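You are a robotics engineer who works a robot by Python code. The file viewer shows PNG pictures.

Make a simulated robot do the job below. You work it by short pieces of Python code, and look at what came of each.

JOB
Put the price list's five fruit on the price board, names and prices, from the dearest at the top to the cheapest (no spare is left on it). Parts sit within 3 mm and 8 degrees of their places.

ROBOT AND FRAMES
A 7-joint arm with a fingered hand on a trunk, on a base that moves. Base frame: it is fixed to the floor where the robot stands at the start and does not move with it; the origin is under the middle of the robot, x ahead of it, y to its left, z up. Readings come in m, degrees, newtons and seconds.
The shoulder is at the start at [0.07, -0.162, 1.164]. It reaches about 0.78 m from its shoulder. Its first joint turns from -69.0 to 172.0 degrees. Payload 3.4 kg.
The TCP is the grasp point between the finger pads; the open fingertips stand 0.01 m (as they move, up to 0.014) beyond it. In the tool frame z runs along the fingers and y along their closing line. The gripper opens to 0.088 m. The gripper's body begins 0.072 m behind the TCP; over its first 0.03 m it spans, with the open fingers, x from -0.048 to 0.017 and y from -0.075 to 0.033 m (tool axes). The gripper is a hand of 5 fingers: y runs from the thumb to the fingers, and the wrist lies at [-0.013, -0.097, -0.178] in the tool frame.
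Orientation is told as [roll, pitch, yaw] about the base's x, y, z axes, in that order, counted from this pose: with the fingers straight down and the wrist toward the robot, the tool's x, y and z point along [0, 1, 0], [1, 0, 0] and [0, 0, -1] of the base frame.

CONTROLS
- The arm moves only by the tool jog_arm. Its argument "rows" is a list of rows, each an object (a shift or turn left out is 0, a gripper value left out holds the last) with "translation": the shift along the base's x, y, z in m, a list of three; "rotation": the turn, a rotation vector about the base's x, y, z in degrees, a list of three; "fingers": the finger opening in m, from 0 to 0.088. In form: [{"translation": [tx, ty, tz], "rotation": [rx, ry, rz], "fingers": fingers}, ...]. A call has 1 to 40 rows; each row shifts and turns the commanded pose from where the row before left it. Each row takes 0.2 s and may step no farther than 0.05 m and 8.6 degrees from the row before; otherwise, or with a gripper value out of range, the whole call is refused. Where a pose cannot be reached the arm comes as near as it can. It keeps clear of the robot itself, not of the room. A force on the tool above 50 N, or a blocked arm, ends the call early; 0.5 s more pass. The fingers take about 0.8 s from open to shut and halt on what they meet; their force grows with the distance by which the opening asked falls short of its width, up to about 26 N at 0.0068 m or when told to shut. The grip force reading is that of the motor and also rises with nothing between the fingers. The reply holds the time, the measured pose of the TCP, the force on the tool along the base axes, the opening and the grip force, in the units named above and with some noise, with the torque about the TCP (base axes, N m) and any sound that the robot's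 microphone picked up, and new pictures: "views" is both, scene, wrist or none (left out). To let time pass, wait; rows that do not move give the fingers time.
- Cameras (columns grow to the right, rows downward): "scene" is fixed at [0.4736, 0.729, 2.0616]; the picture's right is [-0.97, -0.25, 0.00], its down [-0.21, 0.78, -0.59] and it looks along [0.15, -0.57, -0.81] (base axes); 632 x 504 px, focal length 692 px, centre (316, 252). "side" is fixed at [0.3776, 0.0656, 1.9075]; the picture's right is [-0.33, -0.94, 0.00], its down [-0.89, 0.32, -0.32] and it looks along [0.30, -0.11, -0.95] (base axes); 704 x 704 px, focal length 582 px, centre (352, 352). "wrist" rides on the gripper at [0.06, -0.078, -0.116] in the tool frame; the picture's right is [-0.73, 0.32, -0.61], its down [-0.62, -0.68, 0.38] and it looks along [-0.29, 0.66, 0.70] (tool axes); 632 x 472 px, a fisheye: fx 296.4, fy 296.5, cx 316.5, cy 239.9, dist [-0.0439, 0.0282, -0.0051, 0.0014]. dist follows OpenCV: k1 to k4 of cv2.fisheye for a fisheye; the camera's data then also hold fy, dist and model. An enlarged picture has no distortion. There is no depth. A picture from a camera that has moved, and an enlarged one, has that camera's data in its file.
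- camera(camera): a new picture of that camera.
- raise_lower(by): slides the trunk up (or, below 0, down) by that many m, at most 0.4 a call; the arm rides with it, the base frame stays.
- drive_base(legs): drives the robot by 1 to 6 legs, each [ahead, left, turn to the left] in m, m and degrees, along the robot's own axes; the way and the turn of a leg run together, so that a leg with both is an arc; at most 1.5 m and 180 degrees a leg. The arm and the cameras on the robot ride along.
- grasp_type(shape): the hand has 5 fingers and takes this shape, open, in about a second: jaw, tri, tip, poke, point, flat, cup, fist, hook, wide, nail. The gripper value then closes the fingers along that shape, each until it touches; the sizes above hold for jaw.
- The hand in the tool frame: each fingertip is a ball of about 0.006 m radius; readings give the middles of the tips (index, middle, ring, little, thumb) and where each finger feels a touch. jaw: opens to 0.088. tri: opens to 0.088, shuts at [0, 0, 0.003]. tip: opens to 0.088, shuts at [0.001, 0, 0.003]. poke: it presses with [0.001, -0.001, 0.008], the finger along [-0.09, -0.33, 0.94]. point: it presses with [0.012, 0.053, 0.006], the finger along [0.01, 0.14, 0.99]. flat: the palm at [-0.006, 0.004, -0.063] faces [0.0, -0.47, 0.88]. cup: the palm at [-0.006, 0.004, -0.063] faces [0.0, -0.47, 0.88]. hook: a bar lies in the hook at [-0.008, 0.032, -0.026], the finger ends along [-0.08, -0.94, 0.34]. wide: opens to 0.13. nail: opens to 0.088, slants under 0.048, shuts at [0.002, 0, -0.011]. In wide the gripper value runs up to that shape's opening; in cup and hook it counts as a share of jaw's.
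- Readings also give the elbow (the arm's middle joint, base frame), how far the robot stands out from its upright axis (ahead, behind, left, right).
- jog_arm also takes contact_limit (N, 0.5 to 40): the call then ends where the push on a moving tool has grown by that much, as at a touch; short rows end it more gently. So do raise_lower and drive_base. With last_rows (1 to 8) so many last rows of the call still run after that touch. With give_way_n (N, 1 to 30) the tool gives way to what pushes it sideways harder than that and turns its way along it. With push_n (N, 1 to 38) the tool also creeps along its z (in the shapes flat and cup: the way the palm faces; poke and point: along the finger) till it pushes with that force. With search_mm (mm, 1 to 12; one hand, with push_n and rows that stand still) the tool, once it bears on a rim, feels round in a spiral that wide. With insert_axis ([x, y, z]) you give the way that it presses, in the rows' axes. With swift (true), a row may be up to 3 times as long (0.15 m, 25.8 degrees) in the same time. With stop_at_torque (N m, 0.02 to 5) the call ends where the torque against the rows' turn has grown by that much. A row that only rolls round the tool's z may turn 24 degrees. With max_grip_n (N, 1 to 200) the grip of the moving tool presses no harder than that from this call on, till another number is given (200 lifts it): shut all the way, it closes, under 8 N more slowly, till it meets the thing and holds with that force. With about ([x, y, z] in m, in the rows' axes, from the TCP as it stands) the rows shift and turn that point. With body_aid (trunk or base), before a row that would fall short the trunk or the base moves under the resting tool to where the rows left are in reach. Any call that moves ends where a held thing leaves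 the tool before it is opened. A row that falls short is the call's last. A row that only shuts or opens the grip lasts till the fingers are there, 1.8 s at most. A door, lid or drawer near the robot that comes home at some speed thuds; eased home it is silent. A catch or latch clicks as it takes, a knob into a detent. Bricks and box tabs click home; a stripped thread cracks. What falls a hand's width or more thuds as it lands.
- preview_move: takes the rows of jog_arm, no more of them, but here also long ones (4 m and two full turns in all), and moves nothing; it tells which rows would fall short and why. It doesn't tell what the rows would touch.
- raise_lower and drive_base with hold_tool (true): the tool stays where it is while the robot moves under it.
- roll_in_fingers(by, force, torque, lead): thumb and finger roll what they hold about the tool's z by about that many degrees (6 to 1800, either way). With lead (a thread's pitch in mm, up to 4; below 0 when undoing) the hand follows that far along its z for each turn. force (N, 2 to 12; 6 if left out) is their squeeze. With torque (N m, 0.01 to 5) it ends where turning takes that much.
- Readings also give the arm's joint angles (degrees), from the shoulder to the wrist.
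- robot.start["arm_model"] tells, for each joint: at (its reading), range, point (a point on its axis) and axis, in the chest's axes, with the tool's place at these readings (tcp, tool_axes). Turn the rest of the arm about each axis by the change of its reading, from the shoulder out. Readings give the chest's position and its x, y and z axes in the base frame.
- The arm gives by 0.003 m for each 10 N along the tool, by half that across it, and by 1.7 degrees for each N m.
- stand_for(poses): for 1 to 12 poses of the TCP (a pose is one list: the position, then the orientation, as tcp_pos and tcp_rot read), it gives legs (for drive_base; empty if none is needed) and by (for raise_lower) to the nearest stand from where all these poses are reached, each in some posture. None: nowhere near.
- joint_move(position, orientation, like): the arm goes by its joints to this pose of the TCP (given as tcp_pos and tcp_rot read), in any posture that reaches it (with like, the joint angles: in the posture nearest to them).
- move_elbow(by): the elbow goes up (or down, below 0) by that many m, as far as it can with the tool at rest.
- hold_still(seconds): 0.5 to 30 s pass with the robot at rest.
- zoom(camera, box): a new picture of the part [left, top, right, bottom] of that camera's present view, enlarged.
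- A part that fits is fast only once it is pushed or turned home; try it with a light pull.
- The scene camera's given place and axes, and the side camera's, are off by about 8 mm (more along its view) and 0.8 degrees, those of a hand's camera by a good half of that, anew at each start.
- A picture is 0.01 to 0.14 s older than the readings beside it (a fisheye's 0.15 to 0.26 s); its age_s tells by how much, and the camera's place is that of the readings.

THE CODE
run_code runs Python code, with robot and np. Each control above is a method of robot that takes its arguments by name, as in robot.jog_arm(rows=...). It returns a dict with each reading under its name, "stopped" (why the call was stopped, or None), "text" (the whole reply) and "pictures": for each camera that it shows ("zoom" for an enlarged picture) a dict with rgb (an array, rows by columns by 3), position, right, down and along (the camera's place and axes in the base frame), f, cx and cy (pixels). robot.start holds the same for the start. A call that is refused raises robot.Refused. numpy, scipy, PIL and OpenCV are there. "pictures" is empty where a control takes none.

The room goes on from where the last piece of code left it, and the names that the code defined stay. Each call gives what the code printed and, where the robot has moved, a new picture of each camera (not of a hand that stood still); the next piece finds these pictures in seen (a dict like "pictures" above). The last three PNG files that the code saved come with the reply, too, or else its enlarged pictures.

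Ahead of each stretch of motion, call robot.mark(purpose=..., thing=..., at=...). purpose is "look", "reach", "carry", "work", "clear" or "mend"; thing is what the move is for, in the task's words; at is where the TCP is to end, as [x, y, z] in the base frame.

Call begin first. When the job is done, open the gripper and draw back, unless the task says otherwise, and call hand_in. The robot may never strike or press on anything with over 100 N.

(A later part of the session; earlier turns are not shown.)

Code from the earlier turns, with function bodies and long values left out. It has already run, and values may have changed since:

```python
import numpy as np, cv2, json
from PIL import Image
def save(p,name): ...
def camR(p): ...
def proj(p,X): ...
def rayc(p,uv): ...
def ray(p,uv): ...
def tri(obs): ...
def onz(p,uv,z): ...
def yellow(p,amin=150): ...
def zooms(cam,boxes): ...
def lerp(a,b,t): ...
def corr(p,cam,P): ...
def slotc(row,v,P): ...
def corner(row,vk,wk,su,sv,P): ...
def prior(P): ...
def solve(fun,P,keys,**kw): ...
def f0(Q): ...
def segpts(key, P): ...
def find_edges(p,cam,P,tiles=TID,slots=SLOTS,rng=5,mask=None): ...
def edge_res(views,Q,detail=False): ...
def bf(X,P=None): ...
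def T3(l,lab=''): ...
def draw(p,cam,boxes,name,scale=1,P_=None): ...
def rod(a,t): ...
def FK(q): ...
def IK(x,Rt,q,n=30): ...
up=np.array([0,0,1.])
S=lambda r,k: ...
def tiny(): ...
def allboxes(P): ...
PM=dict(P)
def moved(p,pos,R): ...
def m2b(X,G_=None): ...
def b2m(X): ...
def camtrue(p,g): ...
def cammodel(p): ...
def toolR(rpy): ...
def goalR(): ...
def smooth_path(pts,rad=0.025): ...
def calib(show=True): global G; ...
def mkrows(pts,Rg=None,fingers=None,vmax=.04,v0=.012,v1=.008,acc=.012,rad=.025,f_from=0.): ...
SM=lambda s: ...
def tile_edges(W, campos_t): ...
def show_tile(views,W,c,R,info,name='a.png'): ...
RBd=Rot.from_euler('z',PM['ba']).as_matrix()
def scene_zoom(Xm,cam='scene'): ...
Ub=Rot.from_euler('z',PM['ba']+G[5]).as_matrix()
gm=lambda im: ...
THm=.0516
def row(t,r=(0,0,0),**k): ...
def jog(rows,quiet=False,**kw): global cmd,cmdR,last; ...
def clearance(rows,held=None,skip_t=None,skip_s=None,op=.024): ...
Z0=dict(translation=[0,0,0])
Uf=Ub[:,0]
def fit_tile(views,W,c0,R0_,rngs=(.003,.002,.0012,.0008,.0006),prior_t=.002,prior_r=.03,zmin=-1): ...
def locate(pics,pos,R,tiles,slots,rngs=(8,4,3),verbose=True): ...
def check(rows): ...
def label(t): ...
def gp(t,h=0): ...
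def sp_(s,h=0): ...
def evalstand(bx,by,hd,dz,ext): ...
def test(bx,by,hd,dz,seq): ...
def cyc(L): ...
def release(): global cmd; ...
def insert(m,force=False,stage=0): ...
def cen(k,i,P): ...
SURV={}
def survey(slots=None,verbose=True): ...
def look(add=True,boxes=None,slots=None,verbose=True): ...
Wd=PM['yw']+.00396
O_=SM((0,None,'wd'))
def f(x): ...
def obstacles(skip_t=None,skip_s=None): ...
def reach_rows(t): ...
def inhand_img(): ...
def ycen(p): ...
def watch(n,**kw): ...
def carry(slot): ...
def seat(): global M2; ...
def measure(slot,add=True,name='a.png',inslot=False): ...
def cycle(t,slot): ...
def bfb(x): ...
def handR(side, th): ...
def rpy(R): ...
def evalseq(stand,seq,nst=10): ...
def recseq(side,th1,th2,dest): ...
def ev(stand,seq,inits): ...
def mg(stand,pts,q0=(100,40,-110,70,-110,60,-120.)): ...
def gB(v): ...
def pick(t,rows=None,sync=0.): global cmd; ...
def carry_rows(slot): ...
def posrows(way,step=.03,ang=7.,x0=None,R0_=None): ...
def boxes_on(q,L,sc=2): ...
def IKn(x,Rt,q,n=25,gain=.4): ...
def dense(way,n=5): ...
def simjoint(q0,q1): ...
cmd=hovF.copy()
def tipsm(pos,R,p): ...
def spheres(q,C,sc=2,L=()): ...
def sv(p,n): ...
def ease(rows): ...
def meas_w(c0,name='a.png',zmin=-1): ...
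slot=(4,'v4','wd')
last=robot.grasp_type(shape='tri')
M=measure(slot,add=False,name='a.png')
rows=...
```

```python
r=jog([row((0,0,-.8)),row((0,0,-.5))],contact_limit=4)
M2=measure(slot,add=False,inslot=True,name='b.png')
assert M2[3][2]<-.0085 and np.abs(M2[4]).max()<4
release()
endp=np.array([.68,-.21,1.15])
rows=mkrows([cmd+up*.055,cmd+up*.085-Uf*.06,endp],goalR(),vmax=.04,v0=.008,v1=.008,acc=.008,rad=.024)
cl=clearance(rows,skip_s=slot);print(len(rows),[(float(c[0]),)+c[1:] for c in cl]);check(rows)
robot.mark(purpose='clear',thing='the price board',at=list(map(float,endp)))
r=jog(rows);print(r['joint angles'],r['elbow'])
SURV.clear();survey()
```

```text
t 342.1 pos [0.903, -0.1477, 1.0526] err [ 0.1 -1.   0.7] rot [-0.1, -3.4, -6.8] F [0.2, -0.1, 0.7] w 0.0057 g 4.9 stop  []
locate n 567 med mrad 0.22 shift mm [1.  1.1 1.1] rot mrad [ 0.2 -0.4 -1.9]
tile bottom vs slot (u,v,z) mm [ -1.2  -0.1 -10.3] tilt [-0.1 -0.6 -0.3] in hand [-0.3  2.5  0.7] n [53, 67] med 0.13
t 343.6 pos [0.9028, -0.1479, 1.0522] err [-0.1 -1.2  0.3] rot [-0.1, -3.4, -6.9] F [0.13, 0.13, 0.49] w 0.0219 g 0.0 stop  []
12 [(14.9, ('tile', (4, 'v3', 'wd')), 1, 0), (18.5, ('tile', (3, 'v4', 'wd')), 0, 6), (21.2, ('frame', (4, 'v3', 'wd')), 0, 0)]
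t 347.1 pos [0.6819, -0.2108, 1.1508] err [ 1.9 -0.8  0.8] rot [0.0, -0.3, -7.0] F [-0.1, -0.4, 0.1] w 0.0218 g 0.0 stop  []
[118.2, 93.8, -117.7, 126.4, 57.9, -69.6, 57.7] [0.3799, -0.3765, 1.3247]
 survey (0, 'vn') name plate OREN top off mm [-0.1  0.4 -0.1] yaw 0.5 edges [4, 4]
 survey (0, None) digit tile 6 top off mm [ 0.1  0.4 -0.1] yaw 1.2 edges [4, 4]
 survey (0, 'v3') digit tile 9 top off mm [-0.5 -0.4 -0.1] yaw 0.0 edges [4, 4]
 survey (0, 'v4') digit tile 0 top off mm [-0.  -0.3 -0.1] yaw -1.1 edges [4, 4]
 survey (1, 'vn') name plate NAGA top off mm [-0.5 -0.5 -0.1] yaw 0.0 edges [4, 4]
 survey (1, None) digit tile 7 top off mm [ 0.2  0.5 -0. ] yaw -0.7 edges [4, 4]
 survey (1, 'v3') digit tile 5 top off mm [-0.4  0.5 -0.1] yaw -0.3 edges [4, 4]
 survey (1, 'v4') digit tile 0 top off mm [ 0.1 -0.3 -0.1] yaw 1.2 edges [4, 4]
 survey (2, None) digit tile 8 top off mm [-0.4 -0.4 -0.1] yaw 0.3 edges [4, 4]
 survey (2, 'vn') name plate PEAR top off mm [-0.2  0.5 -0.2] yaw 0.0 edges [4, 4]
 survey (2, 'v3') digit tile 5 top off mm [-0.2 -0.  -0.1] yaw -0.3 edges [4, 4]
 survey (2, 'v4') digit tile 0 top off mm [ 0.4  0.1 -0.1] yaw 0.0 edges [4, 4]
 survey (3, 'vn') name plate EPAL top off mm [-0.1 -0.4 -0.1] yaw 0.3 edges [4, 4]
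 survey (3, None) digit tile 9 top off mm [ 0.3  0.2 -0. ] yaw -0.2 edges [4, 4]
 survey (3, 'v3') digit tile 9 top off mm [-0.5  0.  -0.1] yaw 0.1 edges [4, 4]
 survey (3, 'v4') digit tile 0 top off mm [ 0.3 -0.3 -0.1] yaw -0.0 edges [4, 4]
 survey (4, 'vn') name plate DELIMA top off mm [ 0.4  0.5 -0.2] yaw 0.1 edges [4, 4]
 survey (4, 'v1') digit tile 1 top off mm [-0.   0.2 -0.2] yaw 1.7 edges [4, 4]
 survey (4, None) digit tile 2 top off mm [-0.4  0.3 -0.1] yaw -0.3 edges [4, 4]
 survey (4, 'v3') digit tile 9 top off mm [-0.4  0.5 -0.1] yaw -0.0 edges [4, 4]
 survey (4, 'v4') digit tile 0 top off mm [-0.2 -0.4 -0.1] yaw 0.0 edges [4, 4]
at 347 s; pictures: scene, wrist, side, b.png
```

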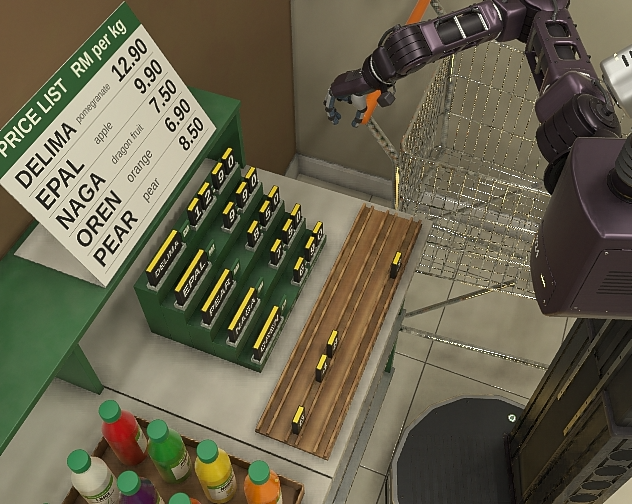

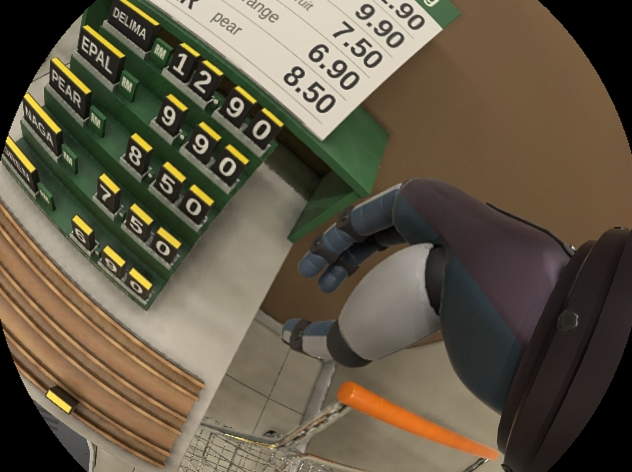

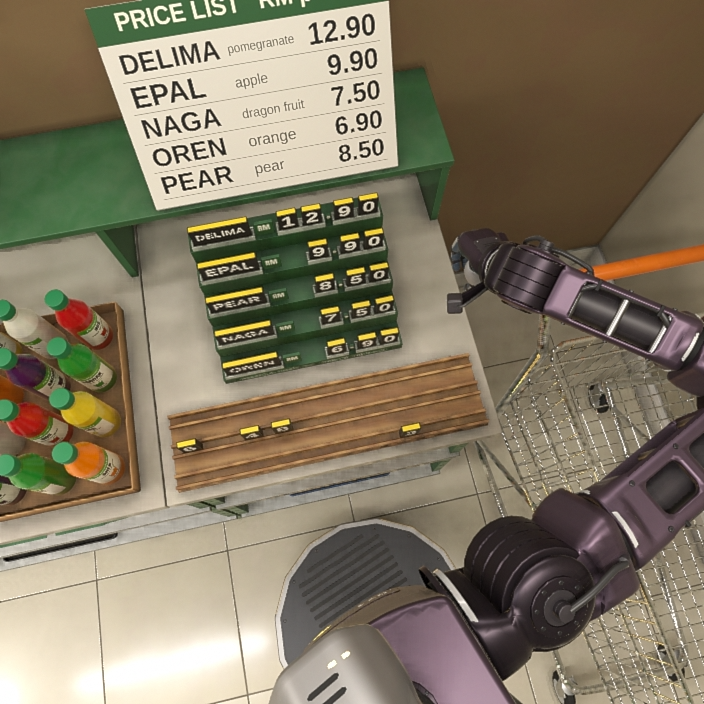

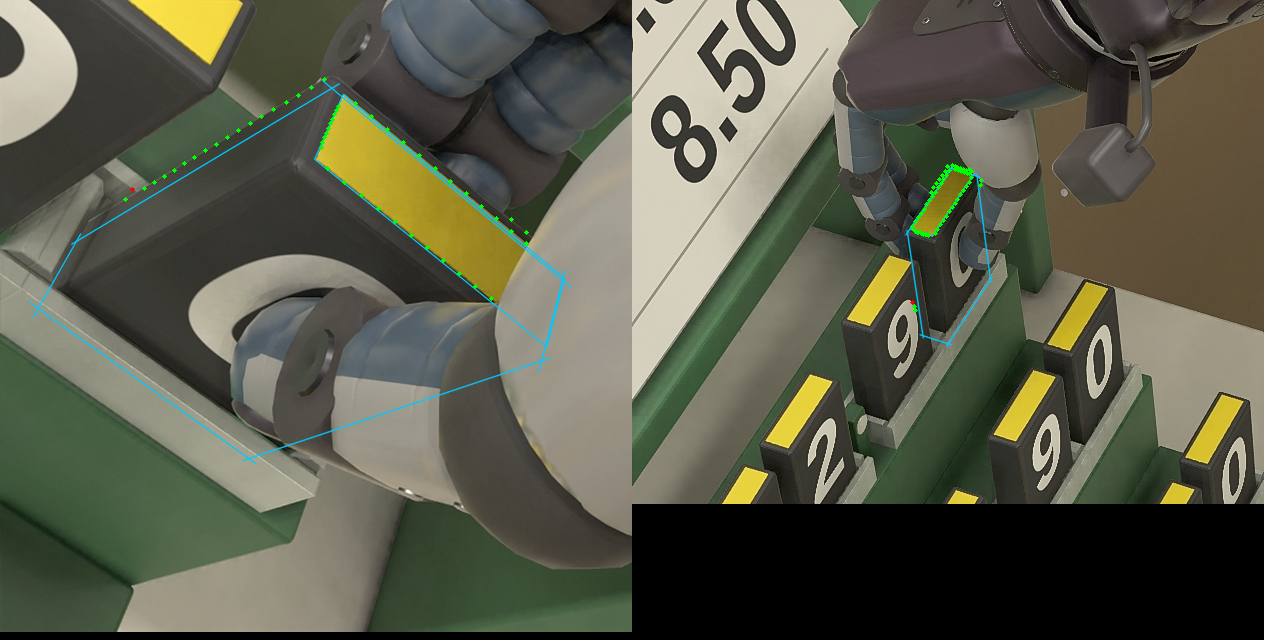

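```python
endp=cmd+np.array([-.03,0,.02])
rows=mkrows([endp],goalR(),fingers=.088,vmax=.012,v0=.006,v1=.006,acc=.006)
check(rows);robot.mark(purpose='clear',thing='the price board',at=list(map(float,endp)))
r=jog(rows)
z=zooms('side',[[130,130,470,470]])[0];Image.fromarray(z['rgb']).save('a.png')
s1=robot.camera(camera='scene')['pictures']['scene']['rgb'];s0=robot.start['pictures']['scene']['rgb']
Image.fromarray(np.hstack([s0,s1])).save('b.png')
d1=robot.camera(camera='side')['pictures']['side']['rgb'];d0=robot.start['pictures']['side']['rgb'] if 'side' in robot.start['pictures'] else d1
Image.fromarray(np.hstack([d0,d1])).save('c.png')
for k in [('m',0),('m',2),('m',3),('f',7)]:
    c0=cen(*k,PM)-up*THm;views=[scene_zoom(c0+up*.03,c) for c in('scene','side')]
    c,Rt_,info=fit_tile_w(views,Wd,c0,RBd.copy(),zmin=O_[2]-.012)
    print(label(k),'moved mm',np.round((c+Rt_@[0,0,THm]-cen(*k,PM))*1000,1),info['n'])
```

```text
t 348.5 pos [0.6502, -0.2104, 1.1695] err [ 0.2 -0.4 -0.5] rot [0.0, -0.3, -7.1] F [-0.6, 0.7, -0.2] w 0.0829 g 0.2 stop  []
digit tile 6 moved mm [ 0.  -0.  -0.1] [102, 75]
digit tile 4 moved mm [ 0.   0.  -0.1] [94, 71]
digit tile 8 moved mm [-0.  0. -0.] [95, 72]
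digit tile 3 moved mm [-0.   0.   0.1] [82, 82]
at 349 s; pictures: scene, wrist, side, a.png, b.png, c.png
```

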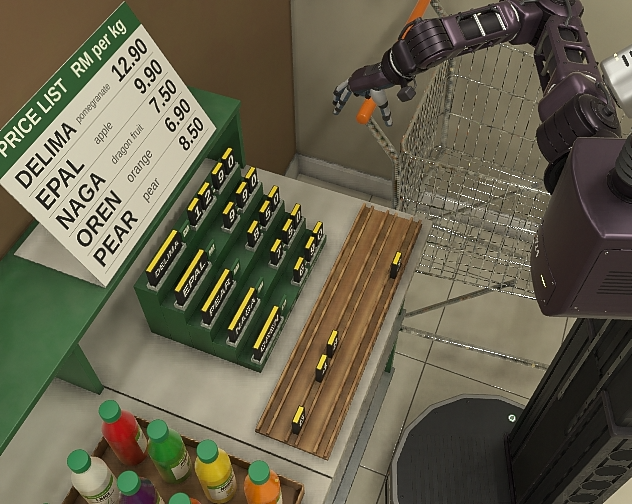

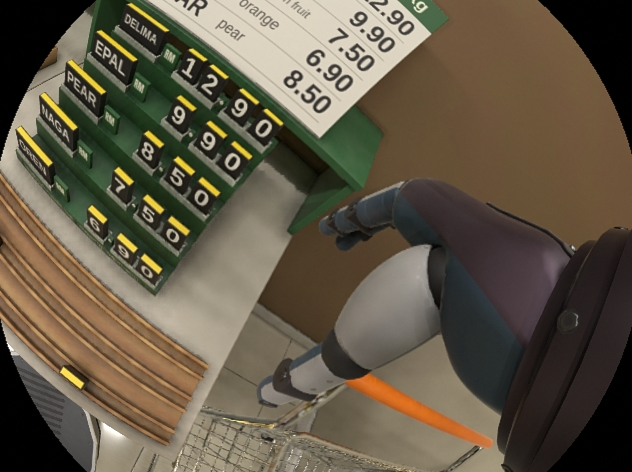

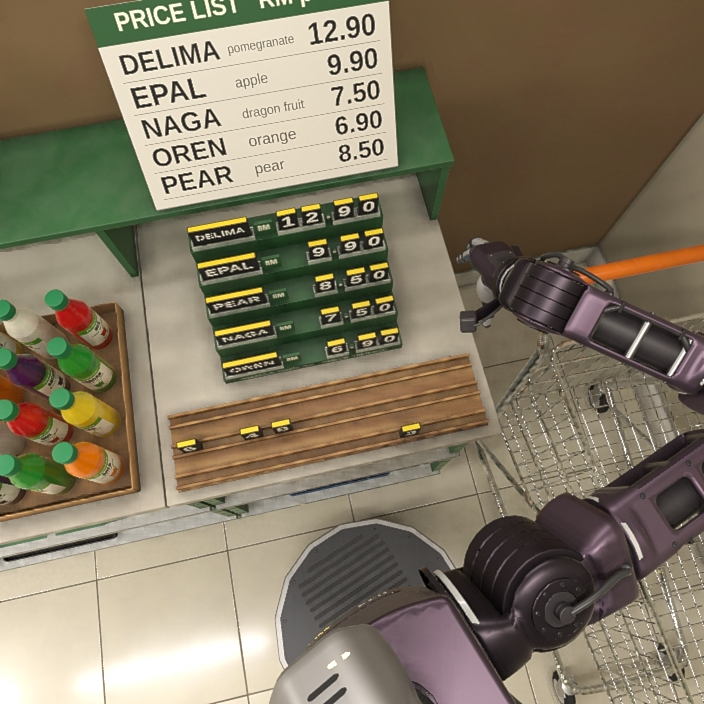

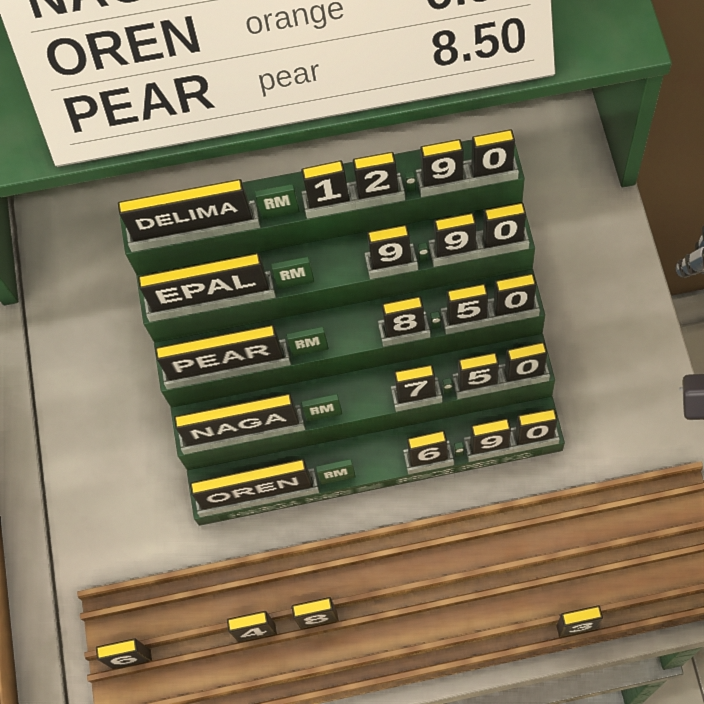

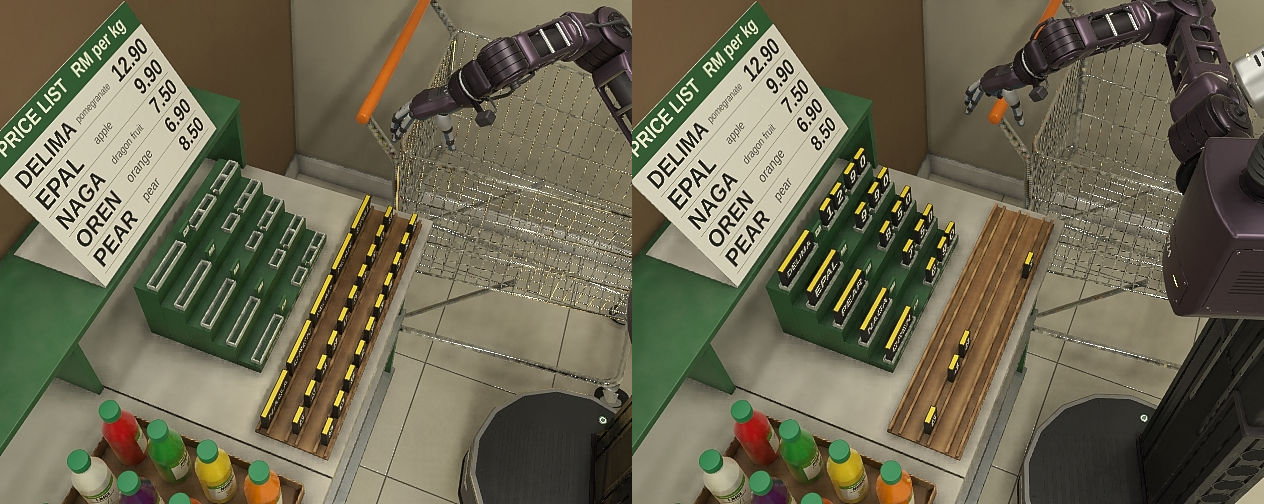

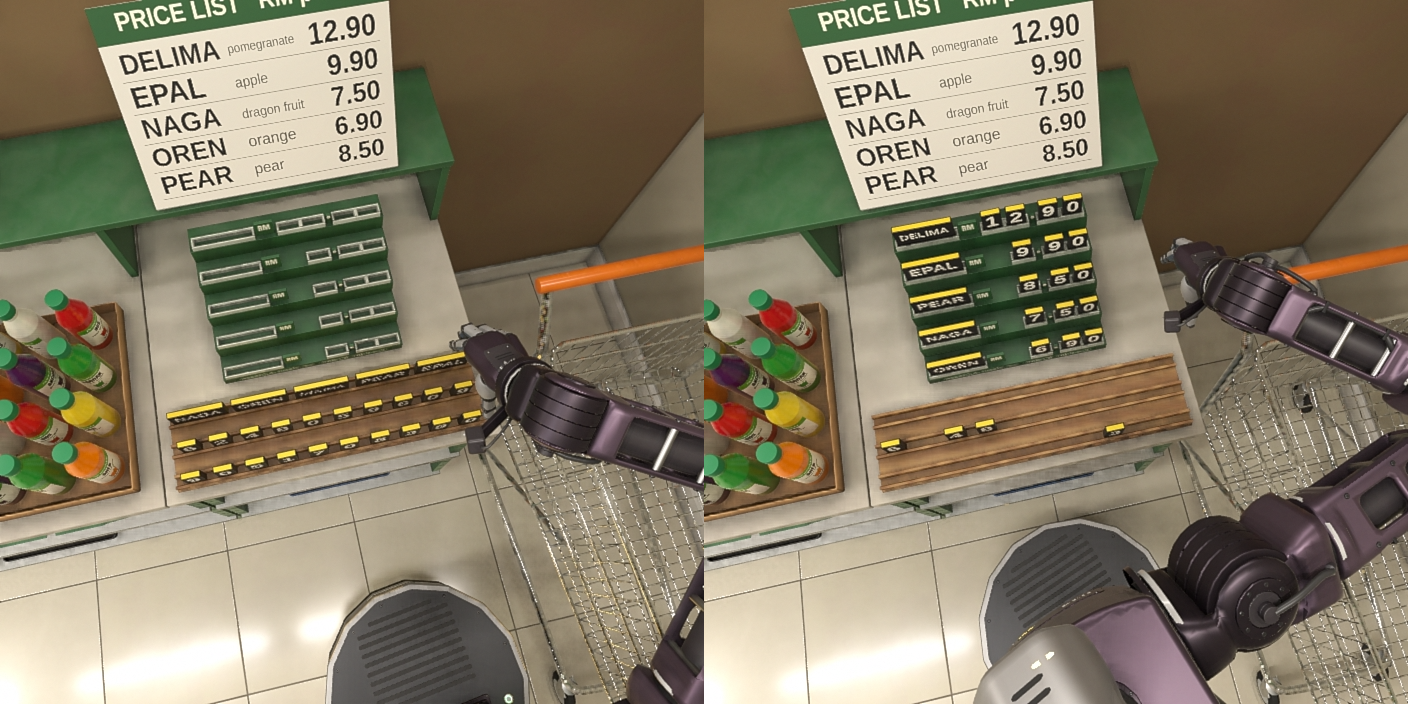

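Request:
hand_in()

```text
Handed in.
```

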